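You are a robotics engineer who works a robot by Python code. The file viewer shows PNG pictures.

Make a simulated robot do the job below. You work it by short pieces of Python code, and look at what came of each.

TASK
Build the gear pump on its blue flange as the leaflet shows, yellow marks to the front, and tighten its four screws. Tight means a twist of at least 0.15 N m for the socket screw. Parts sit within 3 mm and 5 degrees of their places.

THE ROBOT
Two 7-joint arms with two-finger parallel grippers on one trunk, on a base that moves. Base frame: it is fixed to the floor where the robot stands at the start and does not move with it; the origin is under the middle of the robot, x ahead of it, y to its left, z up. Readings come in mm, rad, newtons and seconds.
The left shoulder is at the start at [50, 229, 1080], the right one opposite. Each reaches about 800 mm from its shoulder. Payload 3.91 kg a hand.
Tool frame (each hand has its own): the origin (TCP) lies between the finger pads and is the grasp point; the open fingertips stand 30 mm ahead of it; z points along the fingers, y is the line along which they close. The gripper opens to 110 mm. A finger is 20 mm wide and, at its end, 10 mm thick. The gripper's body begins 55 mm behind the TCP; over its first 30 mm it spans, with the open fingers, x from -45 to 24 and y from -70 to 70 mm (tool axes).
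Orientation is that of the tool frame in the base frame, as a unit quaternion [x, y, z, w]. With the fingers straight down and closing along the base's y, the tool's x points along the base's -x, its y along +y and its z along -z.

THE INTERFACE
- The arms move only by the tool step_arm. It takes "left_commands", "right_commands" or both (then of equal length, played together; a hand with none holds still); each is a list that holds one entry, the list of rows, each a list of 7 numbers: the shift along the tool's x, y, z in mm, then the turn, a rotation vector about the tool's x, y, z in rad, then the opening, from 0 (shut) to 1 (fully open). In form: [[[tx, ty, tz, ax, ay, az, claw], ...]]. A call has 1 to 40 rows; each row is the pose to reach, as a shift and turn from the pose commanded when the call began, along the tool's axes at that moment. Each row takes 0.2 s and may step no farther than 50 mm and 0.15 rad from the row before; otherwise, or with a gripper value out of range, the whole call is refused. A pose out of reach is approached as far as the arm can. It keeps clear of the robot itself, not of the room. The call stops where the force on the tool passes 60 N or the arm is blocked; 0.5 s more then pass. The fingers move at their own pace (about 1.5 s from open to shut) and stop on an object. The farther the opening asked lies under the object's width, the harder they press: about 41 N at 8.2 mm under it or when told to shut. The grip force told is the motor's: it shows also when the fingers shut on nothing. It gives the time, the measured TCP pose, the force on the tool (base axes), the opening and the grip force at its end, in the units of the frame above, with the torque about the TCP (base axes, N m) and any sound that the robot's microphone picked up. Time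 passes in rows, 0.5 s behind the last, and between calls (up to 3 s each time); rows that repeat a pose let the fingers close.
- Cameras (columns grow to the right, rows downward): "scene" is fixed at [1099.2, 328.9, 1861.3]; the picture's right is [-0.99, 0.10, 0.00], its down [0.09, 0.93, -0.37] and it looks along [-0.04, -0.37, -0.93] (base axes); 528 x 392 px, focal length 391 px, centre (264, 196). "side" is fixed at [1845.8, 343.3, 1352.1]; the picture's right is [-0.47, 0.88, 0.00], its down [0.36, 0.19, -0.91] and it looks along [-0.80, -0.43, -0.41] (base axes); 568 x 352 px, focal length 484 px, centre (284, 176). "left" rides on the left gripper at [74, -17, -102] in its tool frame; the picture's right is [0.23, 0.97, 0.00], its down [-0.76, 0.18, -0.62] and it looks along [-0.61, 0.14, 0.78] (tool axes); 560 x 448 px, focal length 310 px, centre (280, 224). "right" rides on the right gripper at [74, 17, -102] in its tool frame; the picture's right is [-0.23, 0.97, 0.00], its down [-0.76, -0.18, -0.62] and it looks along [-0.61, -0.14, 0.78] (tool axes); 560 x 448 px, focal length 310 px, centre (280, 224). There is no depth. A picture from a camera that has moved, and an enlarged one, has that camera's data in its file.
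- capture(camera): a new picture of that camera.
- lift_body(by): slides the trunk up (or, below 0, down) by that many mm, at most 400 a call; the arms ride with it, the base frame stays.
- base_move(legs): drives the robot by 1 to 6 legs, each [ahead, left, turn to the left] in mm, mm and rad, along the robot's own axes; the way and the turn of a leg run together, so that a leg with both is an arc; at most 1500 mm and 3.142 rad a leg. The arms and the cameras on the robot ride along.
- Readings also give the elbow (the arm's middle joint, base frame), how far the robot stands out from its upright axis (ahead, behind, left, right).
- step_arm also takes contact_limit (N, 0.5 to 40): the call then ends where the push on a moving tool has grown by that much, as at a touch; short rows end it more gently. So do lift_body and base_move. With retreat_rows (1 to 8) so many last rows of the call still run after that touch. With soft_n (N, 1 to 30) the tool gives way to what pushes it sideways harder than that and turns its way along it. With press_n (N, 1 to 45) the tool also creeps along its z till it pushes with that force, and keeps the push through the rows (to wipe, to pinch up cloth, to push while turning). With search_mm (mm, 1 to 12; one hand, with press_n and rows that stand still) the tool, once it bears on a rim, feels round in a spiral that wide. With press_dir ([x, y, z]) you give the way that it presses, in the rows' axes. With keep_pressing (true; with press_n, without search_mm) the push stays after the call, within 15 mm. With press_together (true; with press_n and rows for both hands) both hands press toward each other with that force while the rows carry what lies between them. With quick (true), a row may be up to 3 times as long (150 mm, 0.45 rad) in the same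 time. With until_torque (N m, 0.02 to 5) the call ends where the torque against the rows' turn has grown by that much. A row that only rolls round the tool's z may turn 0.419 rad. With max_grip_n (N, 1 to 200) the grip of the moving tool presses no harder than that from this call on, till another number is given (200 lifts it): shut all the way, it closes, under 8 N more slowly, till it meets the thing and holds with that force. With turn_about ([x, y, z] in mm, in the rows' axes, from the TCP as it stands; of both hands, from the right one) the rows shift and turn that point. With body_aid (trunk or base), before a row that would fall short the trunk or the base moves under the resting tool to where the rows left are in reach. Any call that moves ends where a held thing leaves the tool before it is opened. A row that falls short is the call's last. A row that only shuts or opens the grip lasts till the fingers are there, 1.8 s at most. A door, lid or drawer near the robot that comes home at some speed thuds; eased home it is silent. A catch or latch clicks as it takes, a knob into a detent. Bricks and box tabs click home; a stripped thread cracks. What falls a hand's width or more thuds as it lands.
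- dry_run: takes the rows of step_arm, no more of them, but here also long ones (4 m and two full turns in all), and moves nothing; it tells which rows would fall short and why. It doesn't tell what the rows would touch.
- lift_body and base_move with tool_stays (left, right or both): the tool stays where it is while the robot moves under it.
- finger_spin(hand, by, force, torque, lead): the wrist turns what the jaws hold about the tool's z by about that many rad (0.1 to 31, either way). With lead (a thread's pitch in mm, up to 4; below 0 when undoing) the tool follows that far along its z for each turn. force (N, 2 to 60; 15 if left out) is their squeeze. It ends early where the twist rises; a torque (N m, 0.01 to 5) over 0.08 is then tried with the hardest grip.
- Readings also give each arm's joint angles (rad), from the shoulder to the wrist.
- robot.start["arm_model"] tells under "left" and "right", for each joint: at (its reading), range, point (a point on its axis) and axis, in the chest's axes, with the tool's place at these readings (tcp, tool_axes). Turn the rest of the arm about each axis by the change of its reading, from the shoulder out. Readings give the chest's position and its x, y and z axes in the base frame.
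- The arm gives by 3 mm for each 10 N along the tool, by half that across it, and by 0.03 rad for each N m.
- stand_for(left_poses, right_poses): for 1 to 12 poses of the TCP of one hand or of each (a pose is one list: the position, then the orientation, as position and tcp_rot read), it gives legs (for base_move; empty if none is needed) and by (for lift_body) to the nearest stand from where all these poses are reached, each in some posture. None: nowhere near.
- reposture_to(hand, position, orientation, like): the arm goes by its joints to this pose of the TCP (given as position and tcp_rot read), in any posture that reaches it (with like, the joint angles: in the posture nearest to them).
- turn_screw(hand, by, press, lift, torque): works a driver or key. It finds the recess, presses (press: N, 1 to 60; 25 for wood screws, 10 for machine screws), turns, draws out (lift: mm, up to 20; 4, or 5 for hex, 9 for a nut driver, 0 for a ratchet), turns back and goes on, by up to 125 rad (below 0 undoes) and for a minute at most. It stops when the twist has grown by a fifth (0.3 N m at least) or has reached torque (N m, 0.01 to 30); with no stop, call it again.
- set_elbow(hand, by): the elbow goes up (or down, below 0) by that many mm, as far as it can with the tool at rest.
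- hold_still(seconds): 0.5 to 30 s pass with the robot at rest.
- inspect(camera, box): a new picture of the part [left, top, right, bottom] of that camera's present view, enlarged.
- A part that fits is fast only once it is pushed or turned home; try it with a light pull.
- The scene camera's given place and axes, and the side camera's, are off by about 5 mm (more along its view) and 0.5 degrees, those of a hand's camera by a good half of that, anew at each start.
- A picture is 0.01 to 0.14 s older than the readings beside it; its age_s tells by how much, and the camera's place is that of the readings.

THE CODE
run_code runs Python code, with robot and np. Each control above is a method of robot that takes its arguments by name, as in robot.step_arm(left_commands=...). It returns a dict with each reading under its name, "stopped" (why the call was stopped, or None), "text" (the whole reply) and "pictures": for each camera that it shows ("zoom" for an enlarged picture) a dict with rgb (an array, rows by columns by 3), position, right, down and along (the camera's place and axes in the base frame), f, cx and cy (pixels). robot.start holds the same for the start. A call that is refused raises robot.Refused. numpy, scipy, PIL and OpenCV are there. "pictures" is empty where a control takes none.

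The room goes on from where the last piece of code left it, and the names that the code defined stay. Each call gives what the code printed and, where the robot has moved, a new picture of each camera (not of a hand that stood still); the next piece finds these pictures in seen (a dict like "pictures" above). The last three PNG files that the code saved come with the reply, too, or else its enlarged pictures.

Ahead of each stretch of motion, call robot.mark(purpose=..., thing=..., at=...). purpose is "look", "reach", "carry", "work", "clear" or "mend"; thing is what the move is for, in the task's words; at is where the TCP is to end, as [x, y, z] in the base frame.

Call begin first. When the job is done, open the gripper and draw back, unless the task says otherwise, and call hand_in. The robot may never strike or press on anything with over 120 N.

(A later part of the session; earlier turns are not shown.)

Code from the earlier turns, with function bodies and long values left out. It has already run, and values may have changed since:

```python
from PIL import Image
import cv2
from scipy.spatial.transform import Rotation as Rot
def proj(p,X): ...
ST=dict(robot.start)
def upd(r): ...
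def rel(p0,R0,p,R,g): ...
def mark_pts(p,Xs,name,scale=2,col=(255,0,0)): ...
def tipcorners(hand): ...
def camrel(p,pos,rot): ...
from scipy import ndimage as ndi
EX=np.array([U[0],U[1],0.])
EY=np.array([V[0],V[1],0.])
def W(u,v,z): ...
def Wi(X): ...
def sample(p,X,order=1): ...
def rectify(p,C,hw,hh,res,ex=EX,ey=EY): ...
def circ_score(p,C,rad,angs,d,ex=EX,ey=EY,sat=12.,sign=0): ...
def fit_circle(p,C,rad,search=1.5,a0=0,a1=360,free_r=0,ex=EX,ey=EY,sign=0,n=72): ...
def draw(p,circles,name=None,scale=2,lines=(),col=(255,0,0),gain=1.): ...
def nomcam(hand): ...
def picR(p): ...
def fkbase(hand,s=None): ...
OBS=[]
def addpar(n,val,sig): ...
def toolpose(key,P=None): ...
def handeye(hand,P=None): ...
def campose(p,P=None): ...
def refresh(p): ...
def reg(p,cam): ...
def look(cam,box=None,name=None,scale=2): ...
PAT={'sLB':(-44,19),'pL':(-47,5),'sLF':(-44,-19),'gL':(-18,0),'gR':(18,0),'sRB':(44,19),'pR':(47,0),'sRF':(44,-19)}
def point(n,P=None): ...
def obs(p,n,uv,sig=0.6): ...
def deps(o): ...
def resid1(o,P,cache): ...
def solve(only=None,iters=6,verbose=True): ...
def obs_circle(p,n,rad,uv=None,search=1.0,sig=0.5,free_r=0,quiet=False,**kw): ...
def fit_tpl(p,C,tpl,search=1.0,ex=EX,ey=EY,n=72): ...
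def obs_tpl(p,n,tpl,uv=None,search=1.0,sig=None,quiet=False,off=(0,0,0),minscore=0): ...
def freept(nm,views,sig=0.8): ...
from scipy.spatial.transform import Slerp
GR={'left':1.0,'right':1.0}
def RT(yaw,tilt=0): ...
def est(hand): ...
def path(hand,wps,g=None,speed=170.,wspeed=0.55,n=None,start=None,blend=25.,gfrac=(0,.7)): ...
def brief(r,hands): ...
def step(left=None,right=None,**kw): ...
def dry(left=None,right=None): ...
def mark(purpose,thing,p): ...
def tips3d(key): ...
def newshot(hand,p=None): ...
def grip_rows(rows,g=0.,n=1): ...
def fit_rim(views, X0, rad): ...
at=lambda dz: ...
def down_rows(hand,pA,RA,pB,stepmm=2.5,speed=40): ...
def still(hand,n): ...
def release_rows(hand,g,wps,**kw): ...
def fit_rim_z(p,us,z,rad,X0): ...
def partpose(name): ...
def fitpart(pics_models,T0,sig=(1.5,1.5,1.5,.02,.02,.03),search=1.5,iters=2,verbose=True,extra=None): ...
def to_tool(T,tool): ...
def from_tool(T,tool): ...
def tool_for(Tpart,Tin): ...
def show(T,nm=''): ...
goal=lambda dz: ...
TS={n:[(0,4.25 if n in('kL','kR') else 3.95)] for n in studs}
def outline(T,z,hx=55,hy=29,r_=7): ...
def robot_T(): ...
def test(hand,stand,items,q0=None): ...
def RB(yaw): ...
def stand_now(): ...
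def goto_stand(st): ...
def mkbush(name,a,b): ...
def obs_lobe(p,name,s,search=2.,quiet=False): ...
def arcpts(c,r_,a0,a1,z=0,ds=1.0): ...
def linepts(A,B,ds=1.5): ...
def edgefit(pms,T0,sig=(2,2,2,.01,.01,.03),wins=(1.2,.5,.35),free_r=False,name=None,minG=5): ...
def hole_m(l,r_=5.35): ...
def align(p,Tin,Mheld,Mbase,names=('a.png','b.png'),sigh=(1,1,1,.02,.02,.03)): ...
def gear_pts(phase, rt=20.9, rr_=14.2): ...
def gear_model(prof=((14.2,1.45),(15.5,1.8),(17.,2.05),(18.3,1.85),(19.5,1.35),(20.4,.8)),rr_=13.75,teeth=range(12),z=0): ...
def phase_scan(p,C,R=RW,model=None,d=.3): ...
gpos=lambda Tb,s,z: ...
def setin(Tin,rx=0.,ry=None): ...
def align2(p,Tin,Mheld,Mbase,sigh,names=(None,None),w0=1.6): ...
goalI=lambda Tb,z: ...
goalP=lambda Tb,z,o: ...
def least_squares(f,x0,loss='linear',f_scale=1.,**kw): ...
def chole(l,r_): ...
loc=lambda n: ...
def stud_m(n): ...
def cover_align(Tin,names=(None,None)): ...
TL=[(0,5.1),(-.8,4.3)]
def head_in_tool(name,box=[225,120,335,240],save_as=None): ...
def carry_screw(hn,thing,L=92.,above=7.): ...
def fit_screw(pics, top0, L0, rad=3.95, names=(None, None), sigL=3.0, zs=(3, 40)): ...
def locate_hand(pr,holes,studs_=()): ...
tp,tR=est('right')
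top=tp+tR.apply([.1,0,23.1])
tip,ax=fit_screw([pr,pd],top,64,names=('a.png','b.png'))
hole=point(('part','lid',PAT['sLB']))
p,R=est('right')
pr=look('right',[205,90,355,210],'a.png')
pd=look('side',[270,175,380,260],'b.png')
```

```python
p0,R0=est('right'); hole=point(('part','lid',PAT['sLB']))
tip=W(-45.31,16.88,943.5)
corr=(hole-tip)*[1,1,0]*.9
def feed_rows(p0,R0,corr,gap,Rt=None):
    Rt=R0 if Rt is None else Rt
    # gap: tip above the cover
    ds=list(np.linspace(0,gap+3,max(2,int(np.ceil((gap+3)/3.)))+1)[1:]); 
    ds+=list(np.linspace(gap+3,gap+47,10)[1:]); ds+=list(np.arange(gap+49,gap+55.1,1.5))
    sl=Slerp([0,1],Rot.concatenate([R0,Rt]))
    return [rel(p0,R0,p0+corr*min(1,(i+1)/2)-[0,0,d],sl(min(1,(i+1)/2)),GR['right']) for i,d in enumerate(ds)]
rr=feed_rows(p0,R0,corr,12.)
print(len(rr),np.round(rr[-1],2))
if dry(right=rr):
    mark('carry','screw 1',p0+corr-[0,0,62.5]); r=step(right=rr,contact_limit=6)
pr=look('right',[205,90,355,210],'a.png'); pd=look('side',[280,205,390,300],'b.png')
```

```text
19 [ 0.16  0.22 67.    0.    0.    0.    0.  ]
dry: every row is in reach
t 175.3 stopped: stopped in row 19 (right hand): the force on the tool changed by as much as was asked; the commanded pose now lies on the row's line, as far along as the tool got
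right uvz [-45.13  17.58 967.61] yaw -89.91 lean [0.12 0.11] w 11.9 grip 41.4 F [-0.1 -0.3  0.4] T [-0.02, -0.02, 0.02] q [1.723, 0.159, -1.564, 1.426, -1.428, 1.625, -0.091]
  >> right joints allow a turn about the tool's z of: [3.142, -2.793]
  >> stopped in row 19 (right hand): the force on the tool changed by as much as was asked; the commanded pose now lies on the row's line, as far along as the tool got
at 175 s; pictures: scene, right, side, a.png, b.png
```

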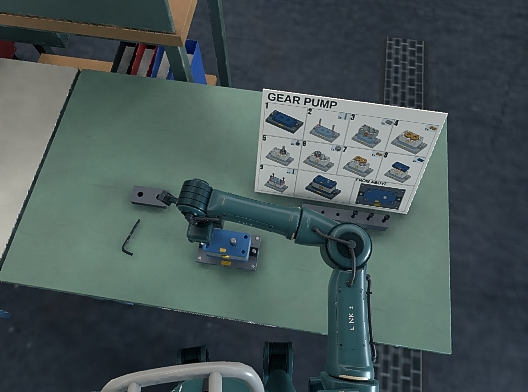

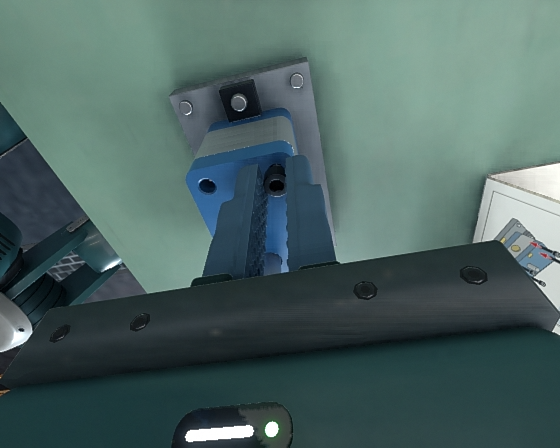

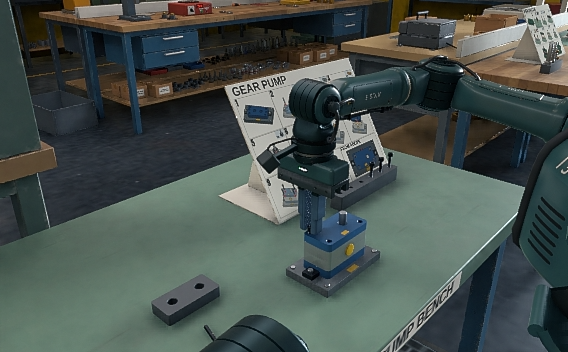

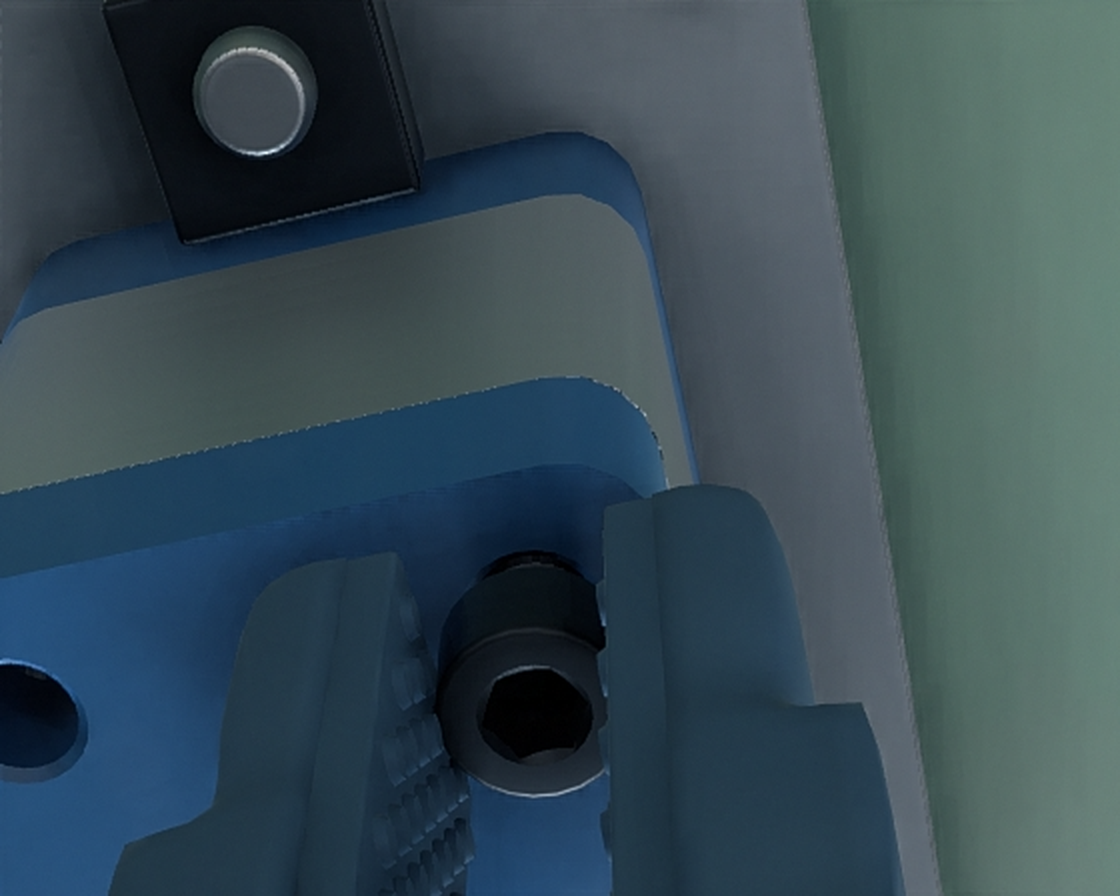

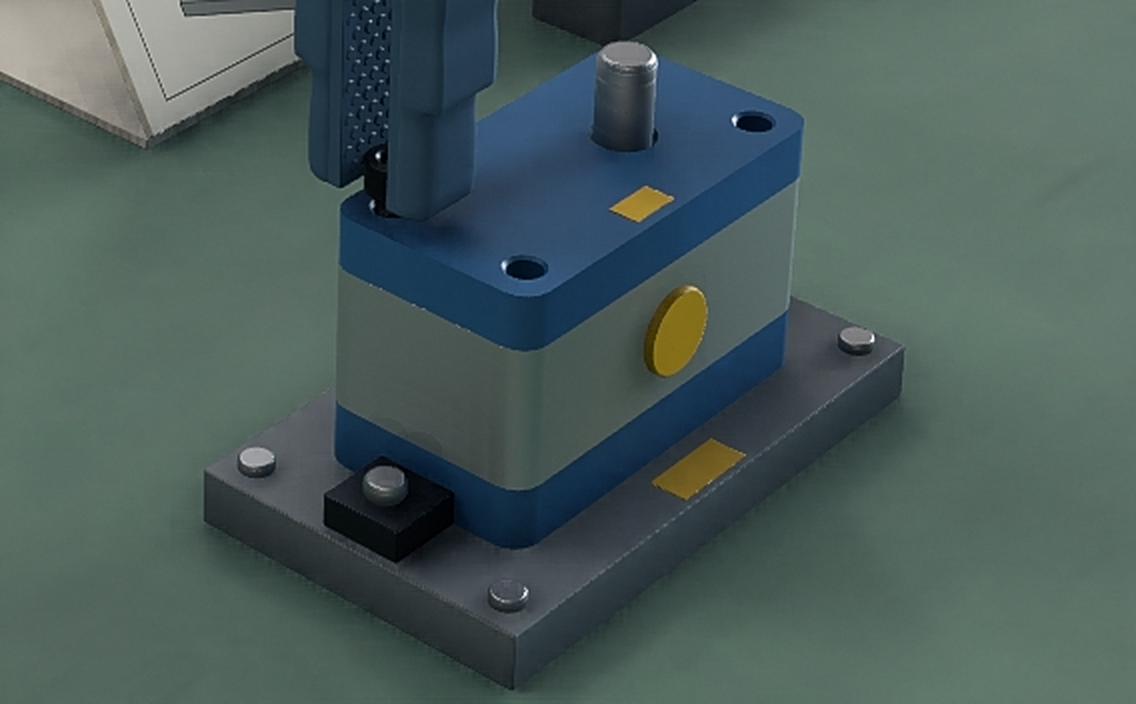

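```python
pr=look('right',[170,60,330,210],'a.png')
locate_hand(pr,['sLF'],['kL','kLB','kLF'])
p,R=est('right'); print(Wi(p), Wi(p+R.apply([0,0,23.1])), Wi(point(('part','lid',PAT['sLB']))))
print(head_in_tool('scr1'))
```

```text
n 4 rms 0.96 worst [('right', ('kLF',), np.float64(1.6)), ('right', ('kL',), np.float64(0.7)), ('right', ('kLB',), np.float64(0.6)), ('right', ('lid', (-44, -19)), np.float64(0.6))]
[-45.702  17.21  967.64 ] [-45.656  17.221 944.54 ] [-45.359  17.153 931.504]
[-315.334  108.948   49.943]
at 175 s; pictures: a.png
```

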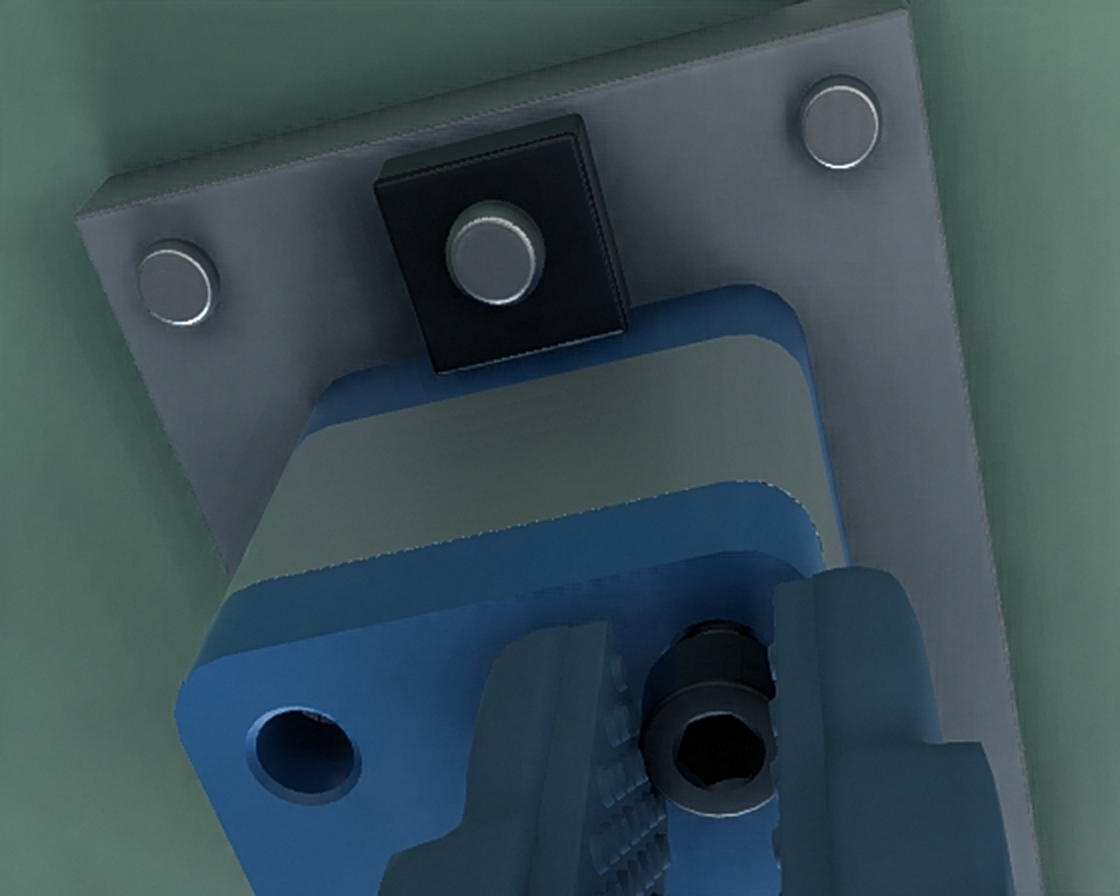

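```python
print(OBS[-1][1]); 
if OBS[-1][1]==('free','scr1'): OBS.pop()
solve(only=[pr['shot']]); p,R=est('right'); print(Wi(p))
mark('work','screw 1',p-[0,0,2.5])
r=upd(robot.finger_spin(hand='right',by=12.6,force=15,torque=0.25,lead=1.25))
GR['right']=r['right_gripper_width']/110; brief(r,['right'])
pr=look('right',[205,90,355,210],'a.png'); pd=look('side',[280,205,390,300],'b.png')
```

```text
('free', 'scr1')
n 4 rms 0.96 worst [('right', ('kLF',), np.float64(1.6)), ('right', ('kL',), np.float64(0.7)), ('right', ('kLB',), np.float64(0.6)), ('right', ('lid', (-44, -19)), np.float64(0.6))]
[-45.702  17.21  967.64 ]
t 218.6 stopped: None
right uvz [-44.71  16.93 966.35] yaw -92.63 lean [0.53 0.09] w 20.6 grip 0.1 F [ 0.2 -0.6  0.2] T [0.01, 0.01, 0.03] q [1.67, 0.154, -1.497, 1.424, -1.489, 1.681, -0.038]
  >> left_mean force: [-0.05, 0.06, -0.03]
  >> right_mean force: [0.02, 0.11, 0.21]
  >> fingers rolled: 12.601
  >> strokes: 6
at 219 s; pictures: scene, right, side, a.png, b.png
```

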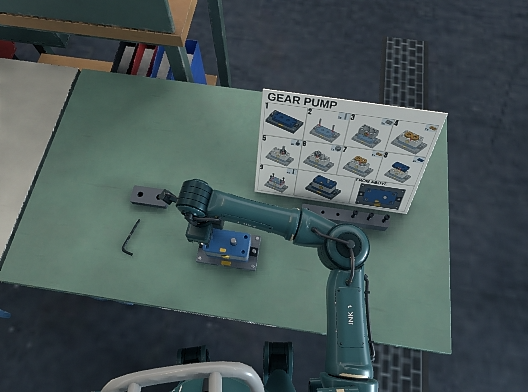

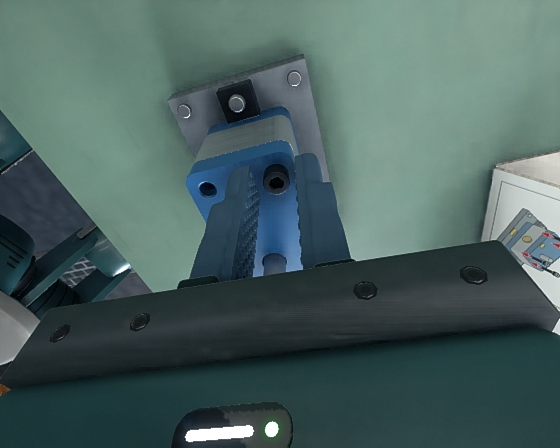

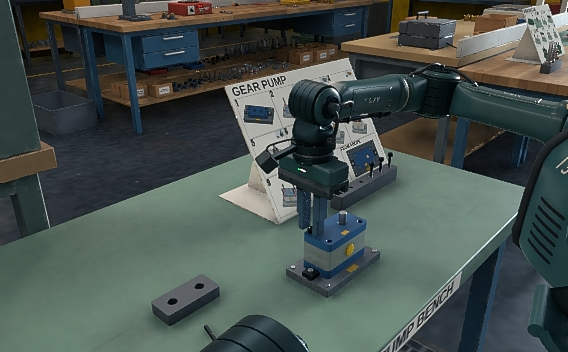

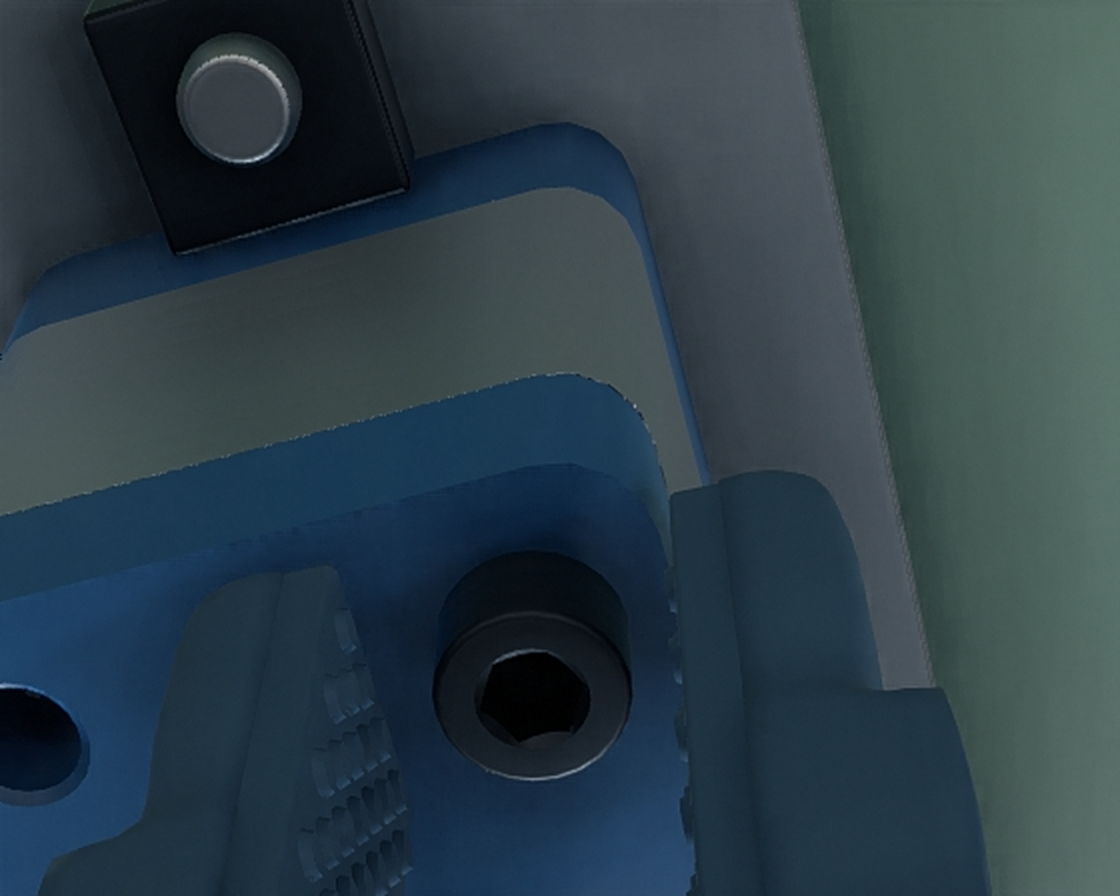

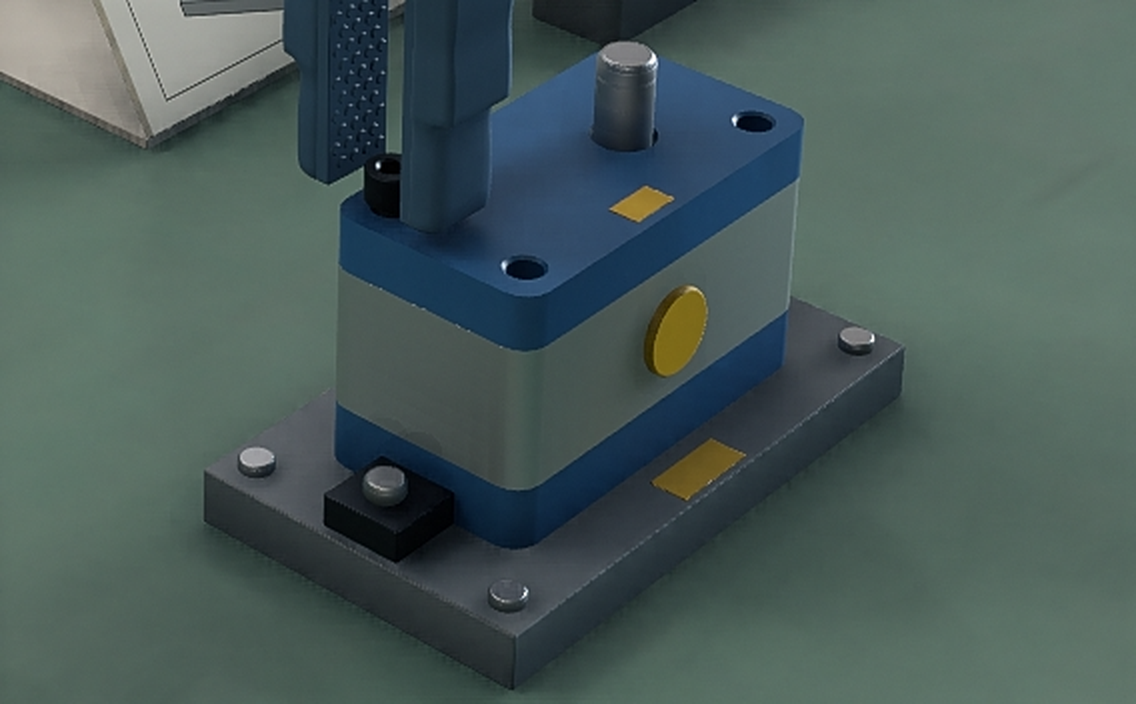

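```python
def head_height(p,hn,z0=942.,name=None,rad=6.35):
    h=point(('part','lid',PAT[hn])); X=np.array([h[0],h[1],z0])
    C,s=fit_tpl(p,X,[(0,rad)],3.)
    d=C-p['position']; d/=np.linalg.norm(d)
    # closest point of the ray to the hole's axis
    t=((h-p['position'])[:2]@d[:2])/(d[:2]@d[:2]); Q=p['position']+t*d
    print(p['cam'],hn,'head top z %.2f'%Q[2],'side miss %.2f'%np.linalg.norm((Q-h)[:2]),'score',round(s,2))
    if name:
        im=draw(p,[],gain=1.8)
        for zc in (Q[2],Q[2]-8):
          for a in np.linspace(0,2*np.pi,48):
            u=proj(p,np.array([Q[0]+rad*np.cos(a),Q[1]+rad*np.sin(a),zc]))*2-.5; cv2.circle(im,(int(u[0]*16),int(u[1]*16)),16,(255,0,0),-1,cv2.LINE_AA,4)
        Image.fromarray(im).save(name)
    return Q[2]
pr=look('right',[170,60,330,210]); locate_hand(pr,['sLF'],['kL','kLB','kLF'])
p,R=est('right'); print(Wi(p),Wi(p+R.apply([0,0,26])))
head_height(pr,'sLB',942.,'a.png')
pd=look('side',[295,205,355,255]); head_height(pd,'sLB',942.,'b.png')
```

```text
n 4 rms 1.01 worst [('right', ('kLF',), np.float64(1.5)), ('right', ('lid', (-44, -19)), np.float64(1.1)), ('right', ('kL',), np.float64(0.5)), ('right', ('kLB',), np.float64(0.5))]
[-45.244  17.179 966.122] [-45.003  17.204 940.123]
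right sLB head top z 941.69 side miss 0.07 score 1.29
side sLB head top z 941.67 side miss 0.34 score 0.62
at 219 s; pictures: a.png, b.png
```

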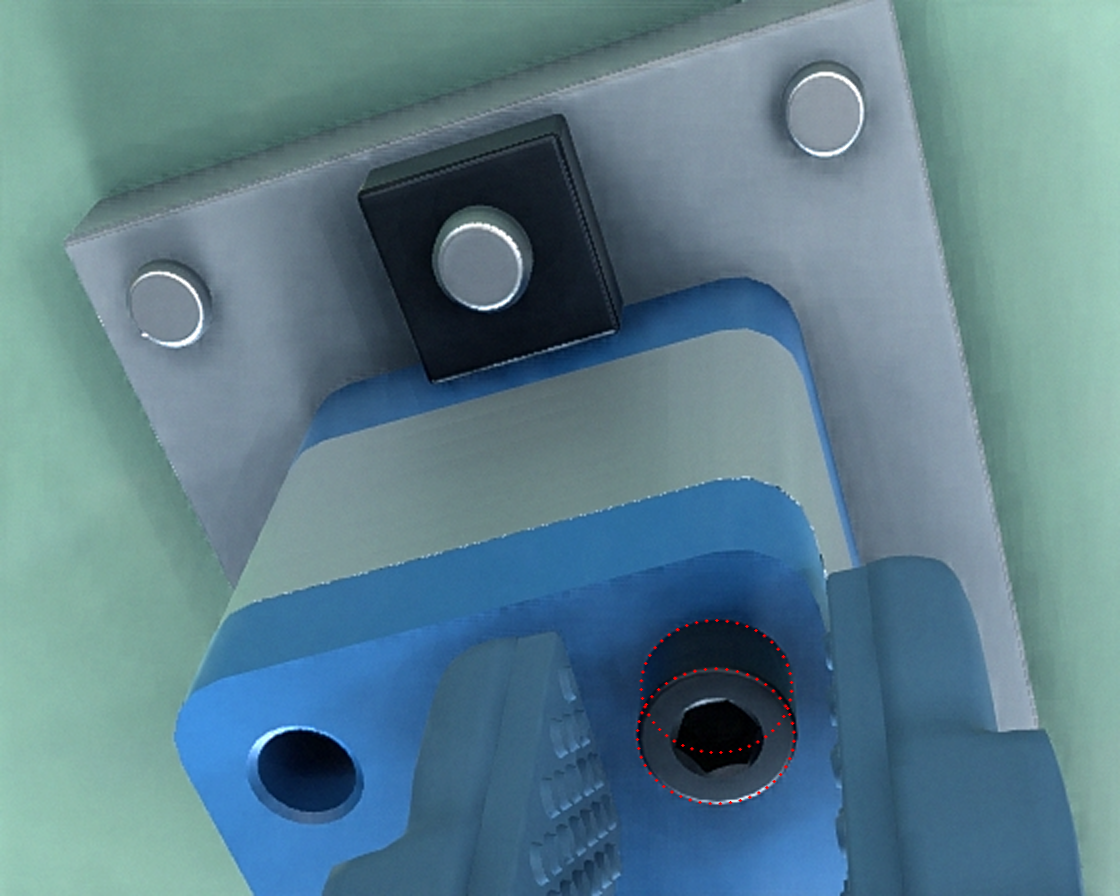

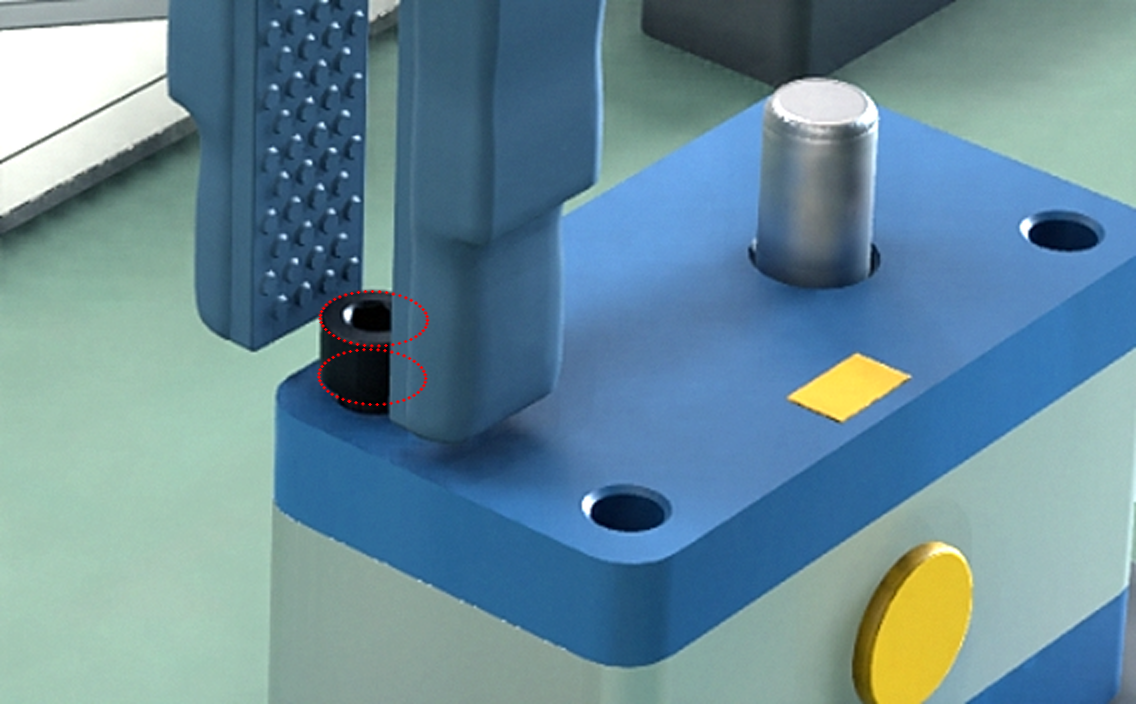

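```python
p,R=est('right'); mark('work','screw 1',p-[0,0,2.7])
r=upd(robot.finger_spin(hand='right',by=16.,force=15,torque=0.25,lead=1.5))
GR['right']=r['right_gripper_width']/110; brief(r,['right'])
pr=look('right',[170,60,330,210],'a.png')
pd=look('side',[295,205,355,255]); head_height(pd,'sLB',940.,'b.png')
```

```text
t 278.9 stopped: it turns too hard, or the strokes slip, at about 0.21 N m
right uvz [-45.04  16.67 963.62] yaw 157.43 lean [-0.26 -0.45] w 20.7 grip 0.0 F [ 0.2 -0.1  1.1] T [0.01, -0.01, 0.03] q [1.67, 0.161, -1.506, 1.429, -1.477, 1.662, 1.88]
  >> left_mean force: [-0.06, 0.27, -0.08]
  >> right_mean force: [-0.16, 0.12, -0.05]
  >> fingers rolled: 13.631
  >> strokes: 8
  >> stopped: it turns too hard, or the strokes slip, at about 0.21 N m
side sLB head top z 939.32 side miss 0.03 score 1.0
at 279 s; pictures: scene, right, side, a.png, b.png
```

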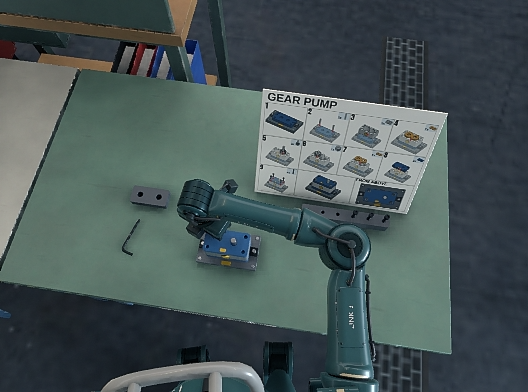

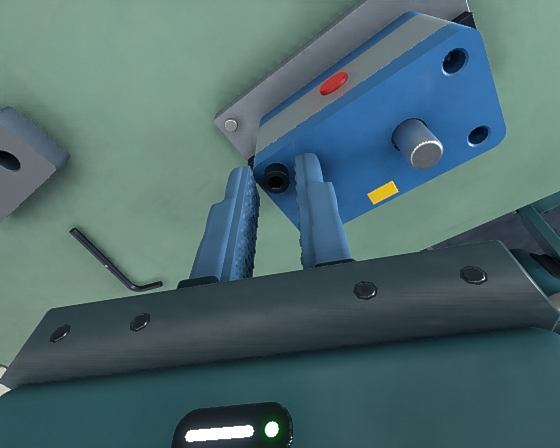

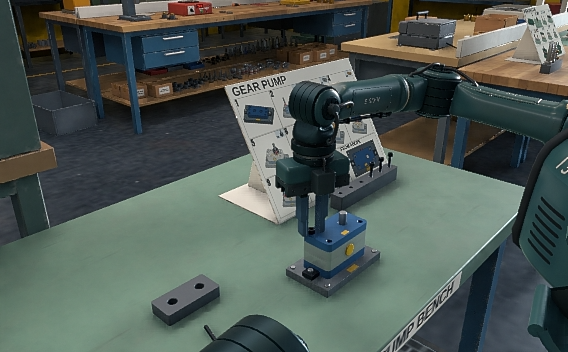

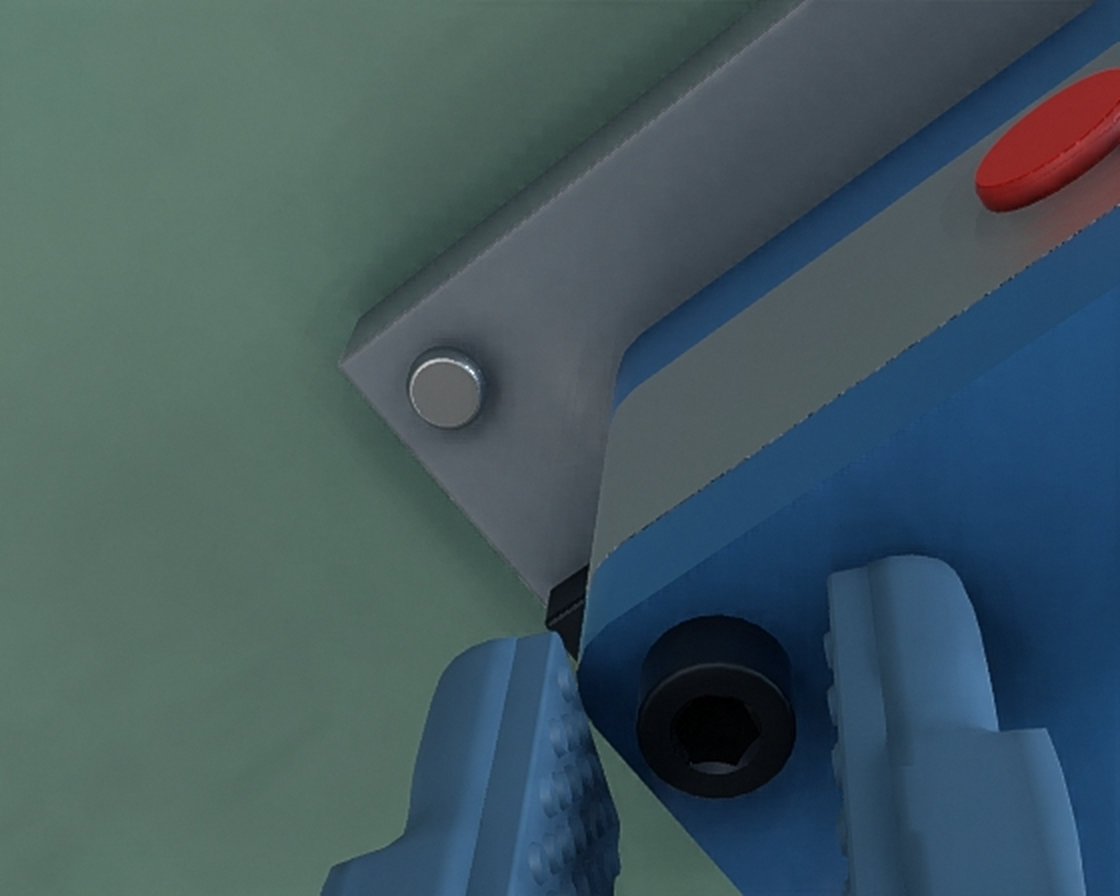

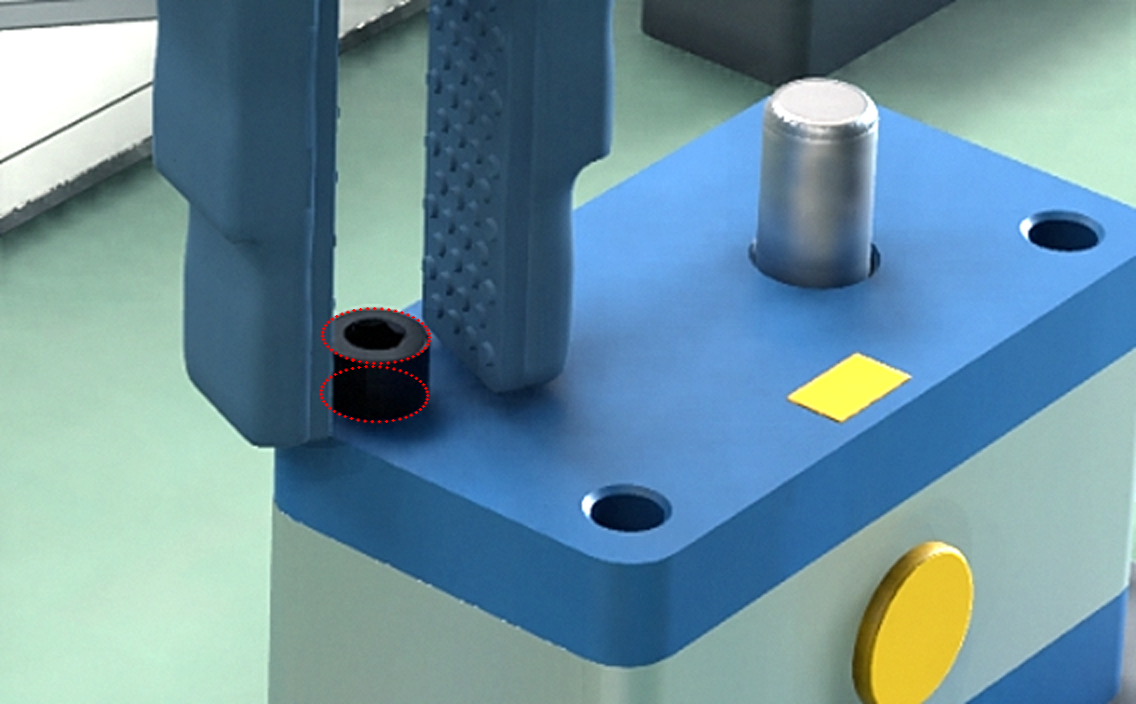

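```python
look('scene',[250,155,345,205],'a.png'); look('scene',[335,165,425,235],'b.png')
p,R=est('right'); print(Wi(p)); print(r['text'])
```

```text
[-45.184  16.757 963.759]
t: 278.9
left_position: [1694.4, 239.8, 960.2]
left_tcp_rot: [0.977, -0.211, -0.003, 0.0]
left_wrist_force: [0.2, -0.2, 0.0]
left_mean force: [-0.06, 0.27, -0.08]
left_ft_torque: [0.04, -0.01, 0.0]
left_gripper_width: 75.9
left_finger_force: 0.1
left_joint angles: [1.676, 1.936, -1.442, 2.072, -1.489, 1.785, 1.33]
left_elbow: [1729.5, 532.1, 1082.9]
right_position: [1204.6, 49.3, 963.8]
right_tcp_rot: [-0.446, 0.895, 0.001, 0.005]
right_wrist_force: [-0.2, 0.2, 1.1]
right_mean force: [-0.16, 0.12, -0.05]
right_ft_torque: [0.01, -0.01, 0.03]
right_gripper_width: 20.7
right_finger_force: 0.0
right_joint angles: [1.67, 0.161, -1.506, 1.429, -1.477, 1.662, 1.88]
right_elbow: [930.3, 167.3, 1125.4]
trunk travel left (down, up): [-312.0, 191.0]
robot x, y, heading: [1202.4, 512.1, -1.615]
stands out: [538.0, 295.0, 602.0, 317.0]
chest position: [1202.9, 512.7, 1091.9]
chest axes: [[-0.0438, -0.999, 0.0], [0.999, -0.0438, 0.0], [0.0, 0.0, 1.0]]
fingers rolled: 13.631
strokes: 8
stopped: it turns too hard, or the strokes slip, at about 0.21 N m
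at 279 s; pictures: a.png, b.png
```

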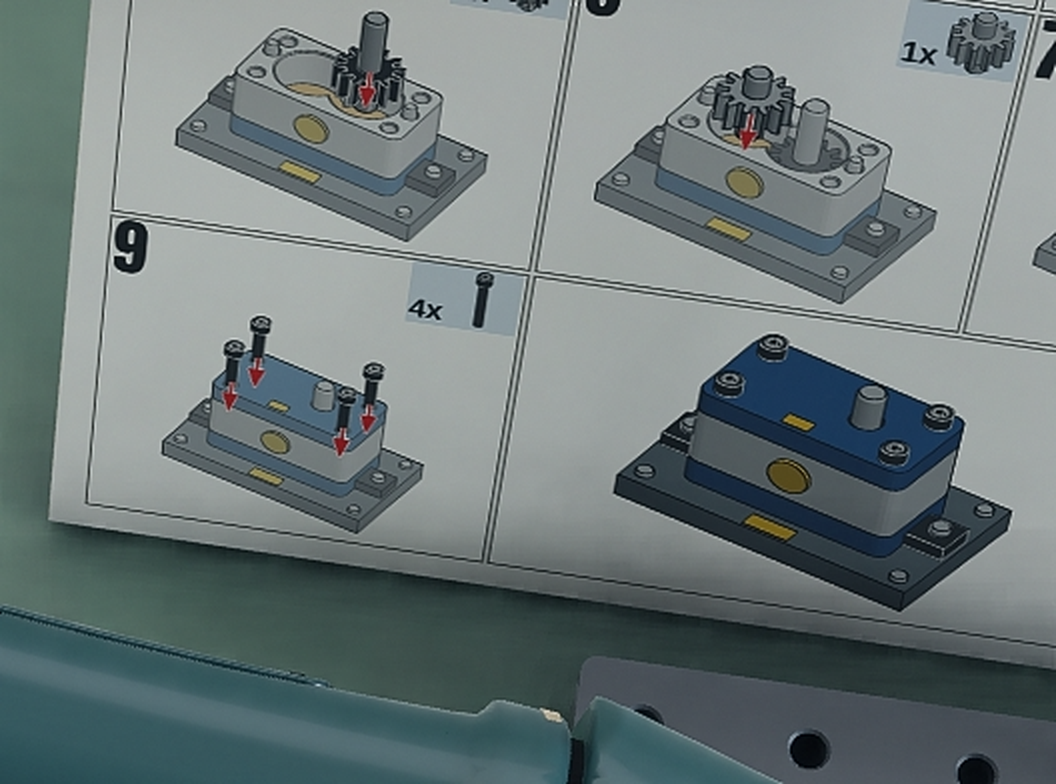

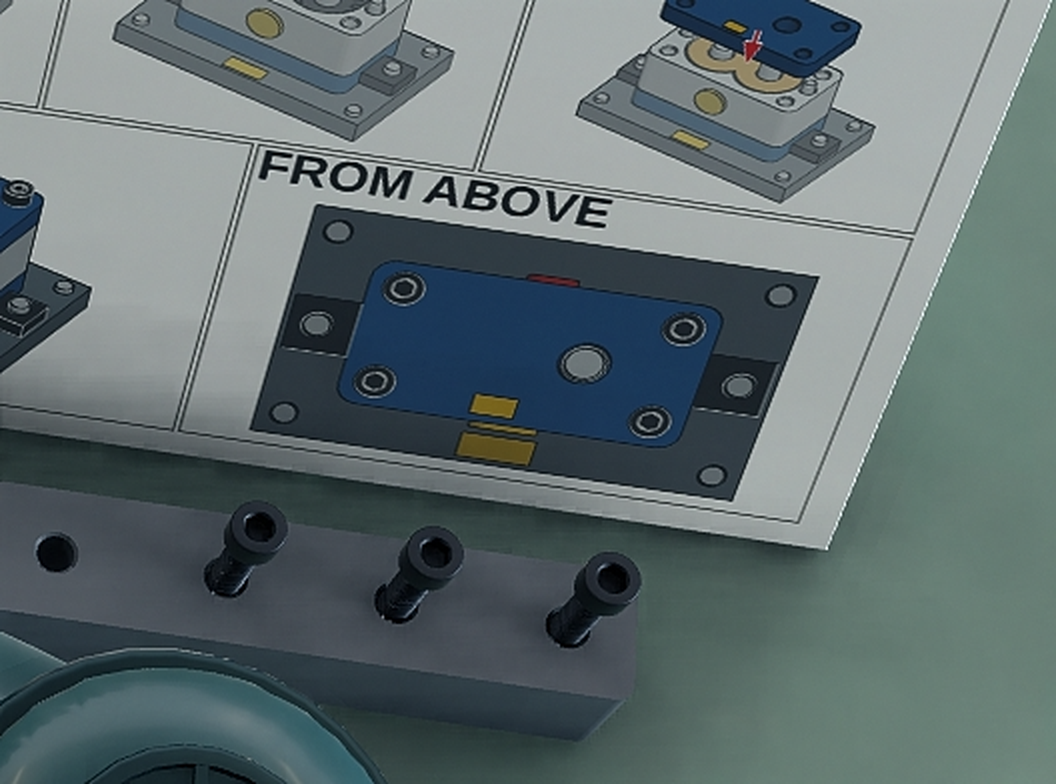

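```python
def reach_screw(name,thing):
    p,R=est('right'); top=point(('free',name)); tgt=top+[0,0,23.3]
    a=p+[0,0,42]; b=np.array([tgt[0],tgt[1],1000.])
    rr=path('right',[(a,R),(b,RT(-90)),(tgt,RT(-90))],g=26/110,speed=170,wspeed=.62,blend=20,gfrac=(.2,.7))
    print(len(rr),Wi(tgt))
    if dry(right=rr):
        mark('reach',thing,tgt); return step(right=rr)
r=reach_screw('scr2','screw 2')
off=head_in_tool('scr2',save_as='a.png'); print(off)
```

```text
21 [308.241 128.478 943.385]
dry: every row is in reach
t 283.6 stopped: None
right uvz [308.25 129.05 943.48] yaw -89.88 lean [-0.17  0.18] w 25.1 grip 0.1 F [-0.5  0.1  0. ] T [0.0, -0.02, -0.03] q [1.552, 1.012, -1.419, 1.546, -1.585, 1.703, -0.831]
  >> right joints allow a turn about the tool's z of: [3.84, -2.094]
[ 0.168 -0.101 23.779]
at 284 s; pictures: scene, right, side, a.png
```

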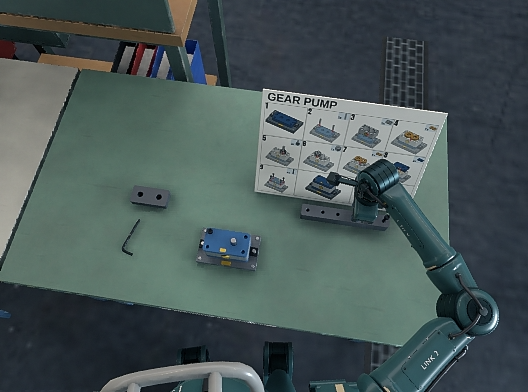

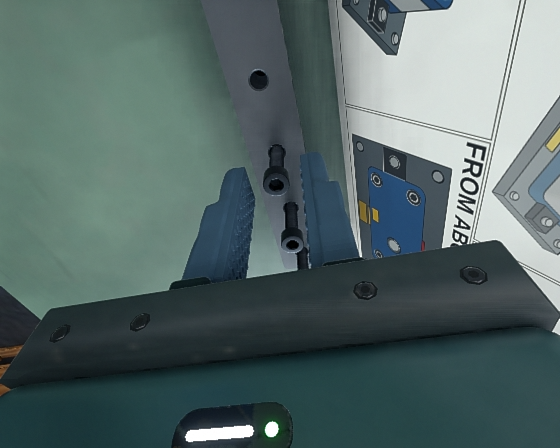

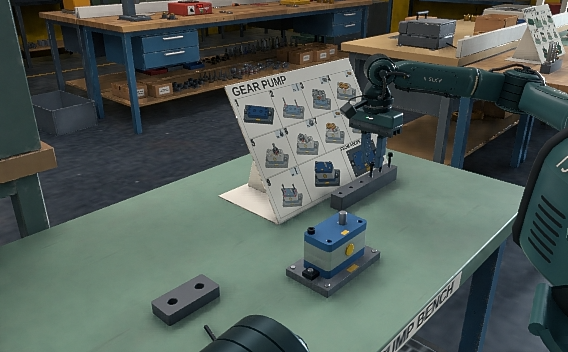

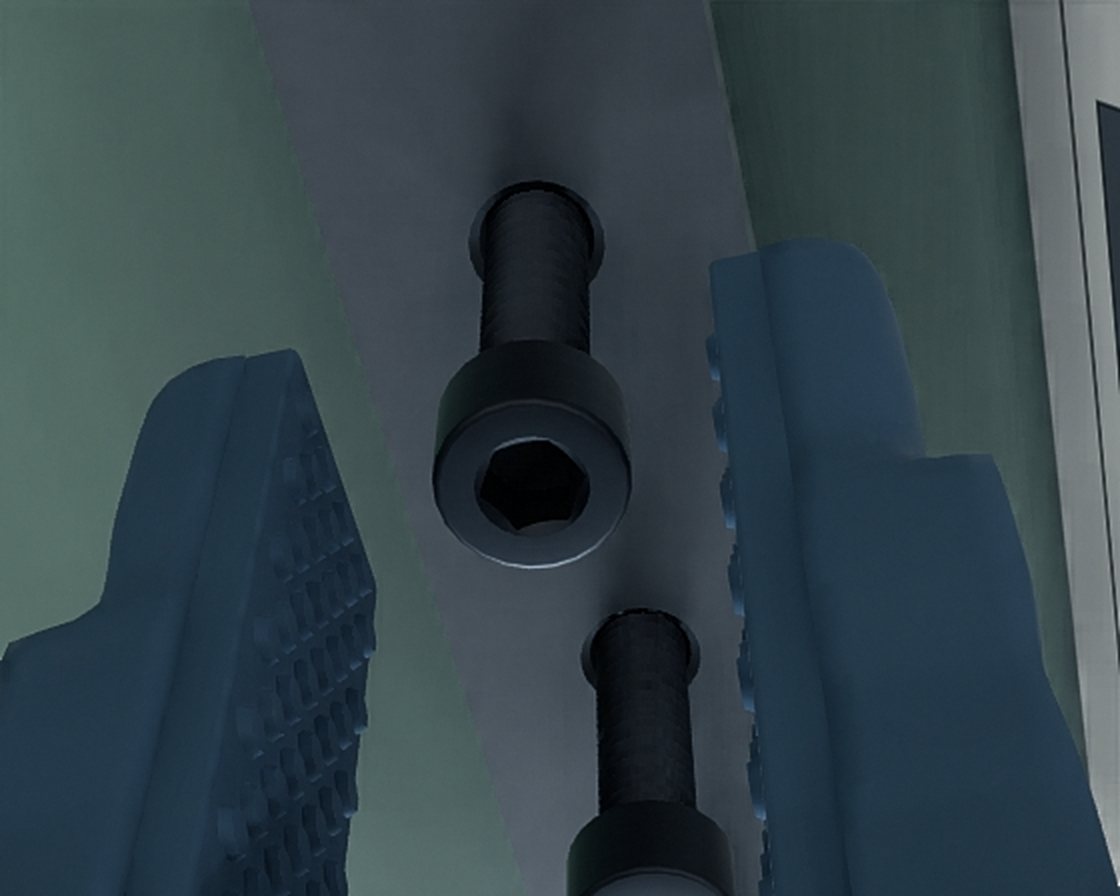

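```python
def close_on(off,thing):
    p,R=est('right'); d=np.array([off[0]*.9,off[1]*.9,(off[2]-23.2)*.9])
    mark('reach',thing,p+R.apply(d))
    if np.abs(d).max()<.35: rows=[[0,0,0,0,0,0,0.]]
    else: rows=[[*map(float,d),0,0,0,GR['right']],[*map(float,d),0,0,0,0.]]
    return step(right=rows)
r=close_on(off,'screw 2')
print(head_in_tool('scr2',save_as='a.png'))
```

```text
t 284.5 stopped: None
right uvz [308.67 129.26 942.57] yaw -89.88 lean [-0.22  0.19] w 12.2 grip 41.3 F [0.1 0.  1.4] T [-0.05, 0.03, -0.01] q [1.55, 1.012, -1.419, 1.546, -1.585, 1.7, -0.831]
  >> right joints allow a turn about the tool's z of: [3.84, -2.094]
[ 0.06   0.093 22.707]
at 285 s; pictures: scene, right, side, a.png
```

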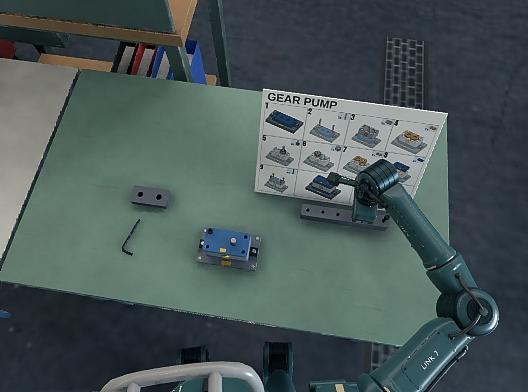

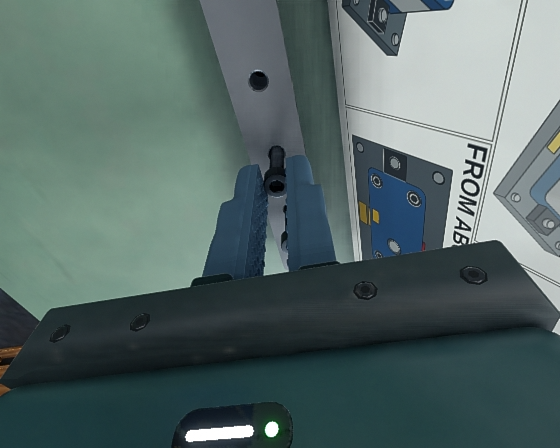

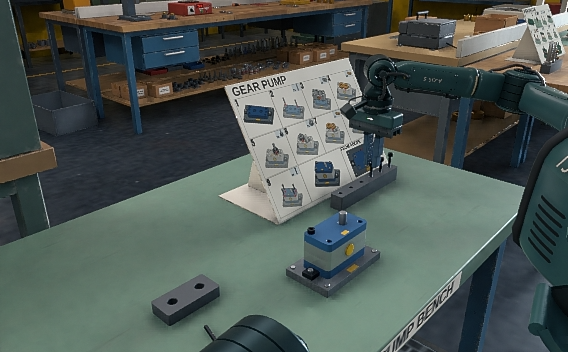

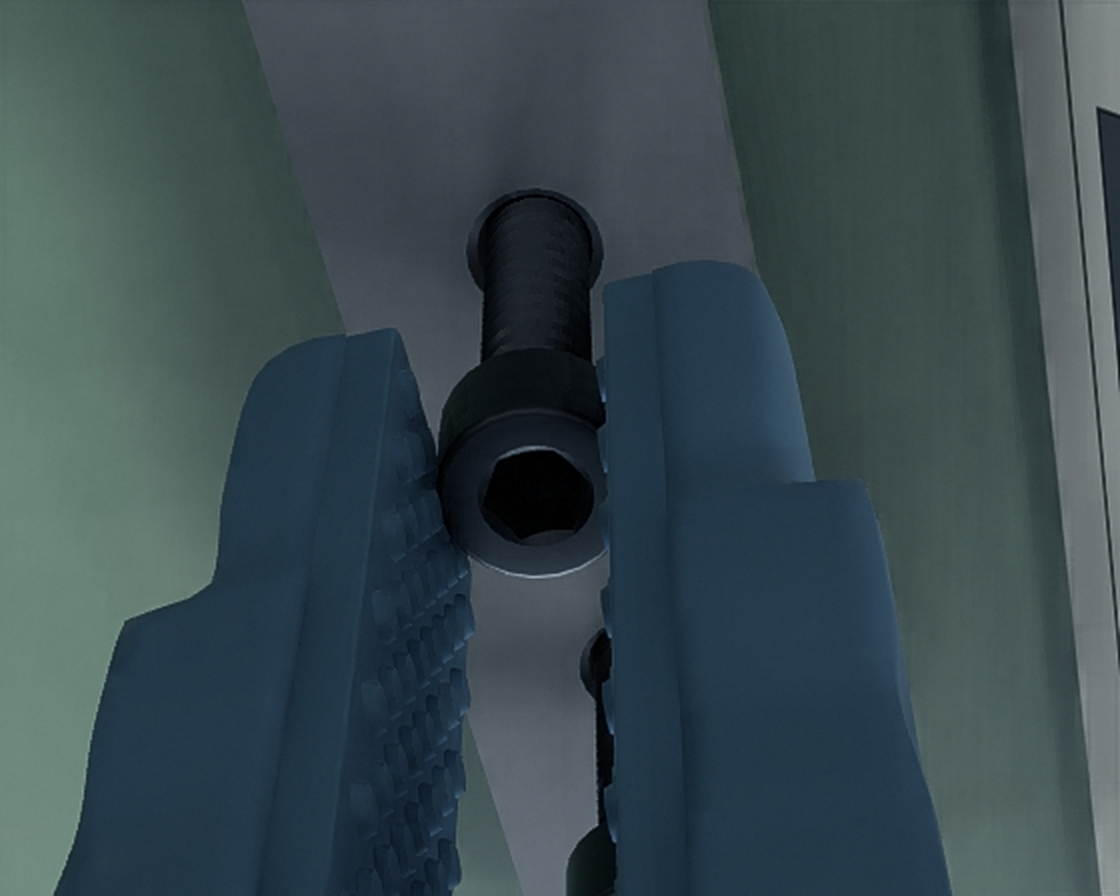

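```python
r=carry_screw('sRF','screw 2',L=85.7,above=9.)
pr=look('right',[205,70,375,220],'a.png'); pd=look('side',[300,170,400,255],'b.png')
```

```text
dry: every row is in reach
t 288.3 stopped: None
right uvz [  41.41  -17.79 1025.74] yaw -90.00 lean [ 0.   -0.29] w 12.2 grip 41.0 F [ 1.   0.3 -0.7] T [-0.01, 0.02, 0.02] q [1.826, 0.435, -1.48, 1.763, -1.299, 1.717, -0.002]
  >> right joints allow a turn about the tool's z of: [3.665, -2.967]
at 288 s; pictures: scene, right, side, a.png, b.png
```

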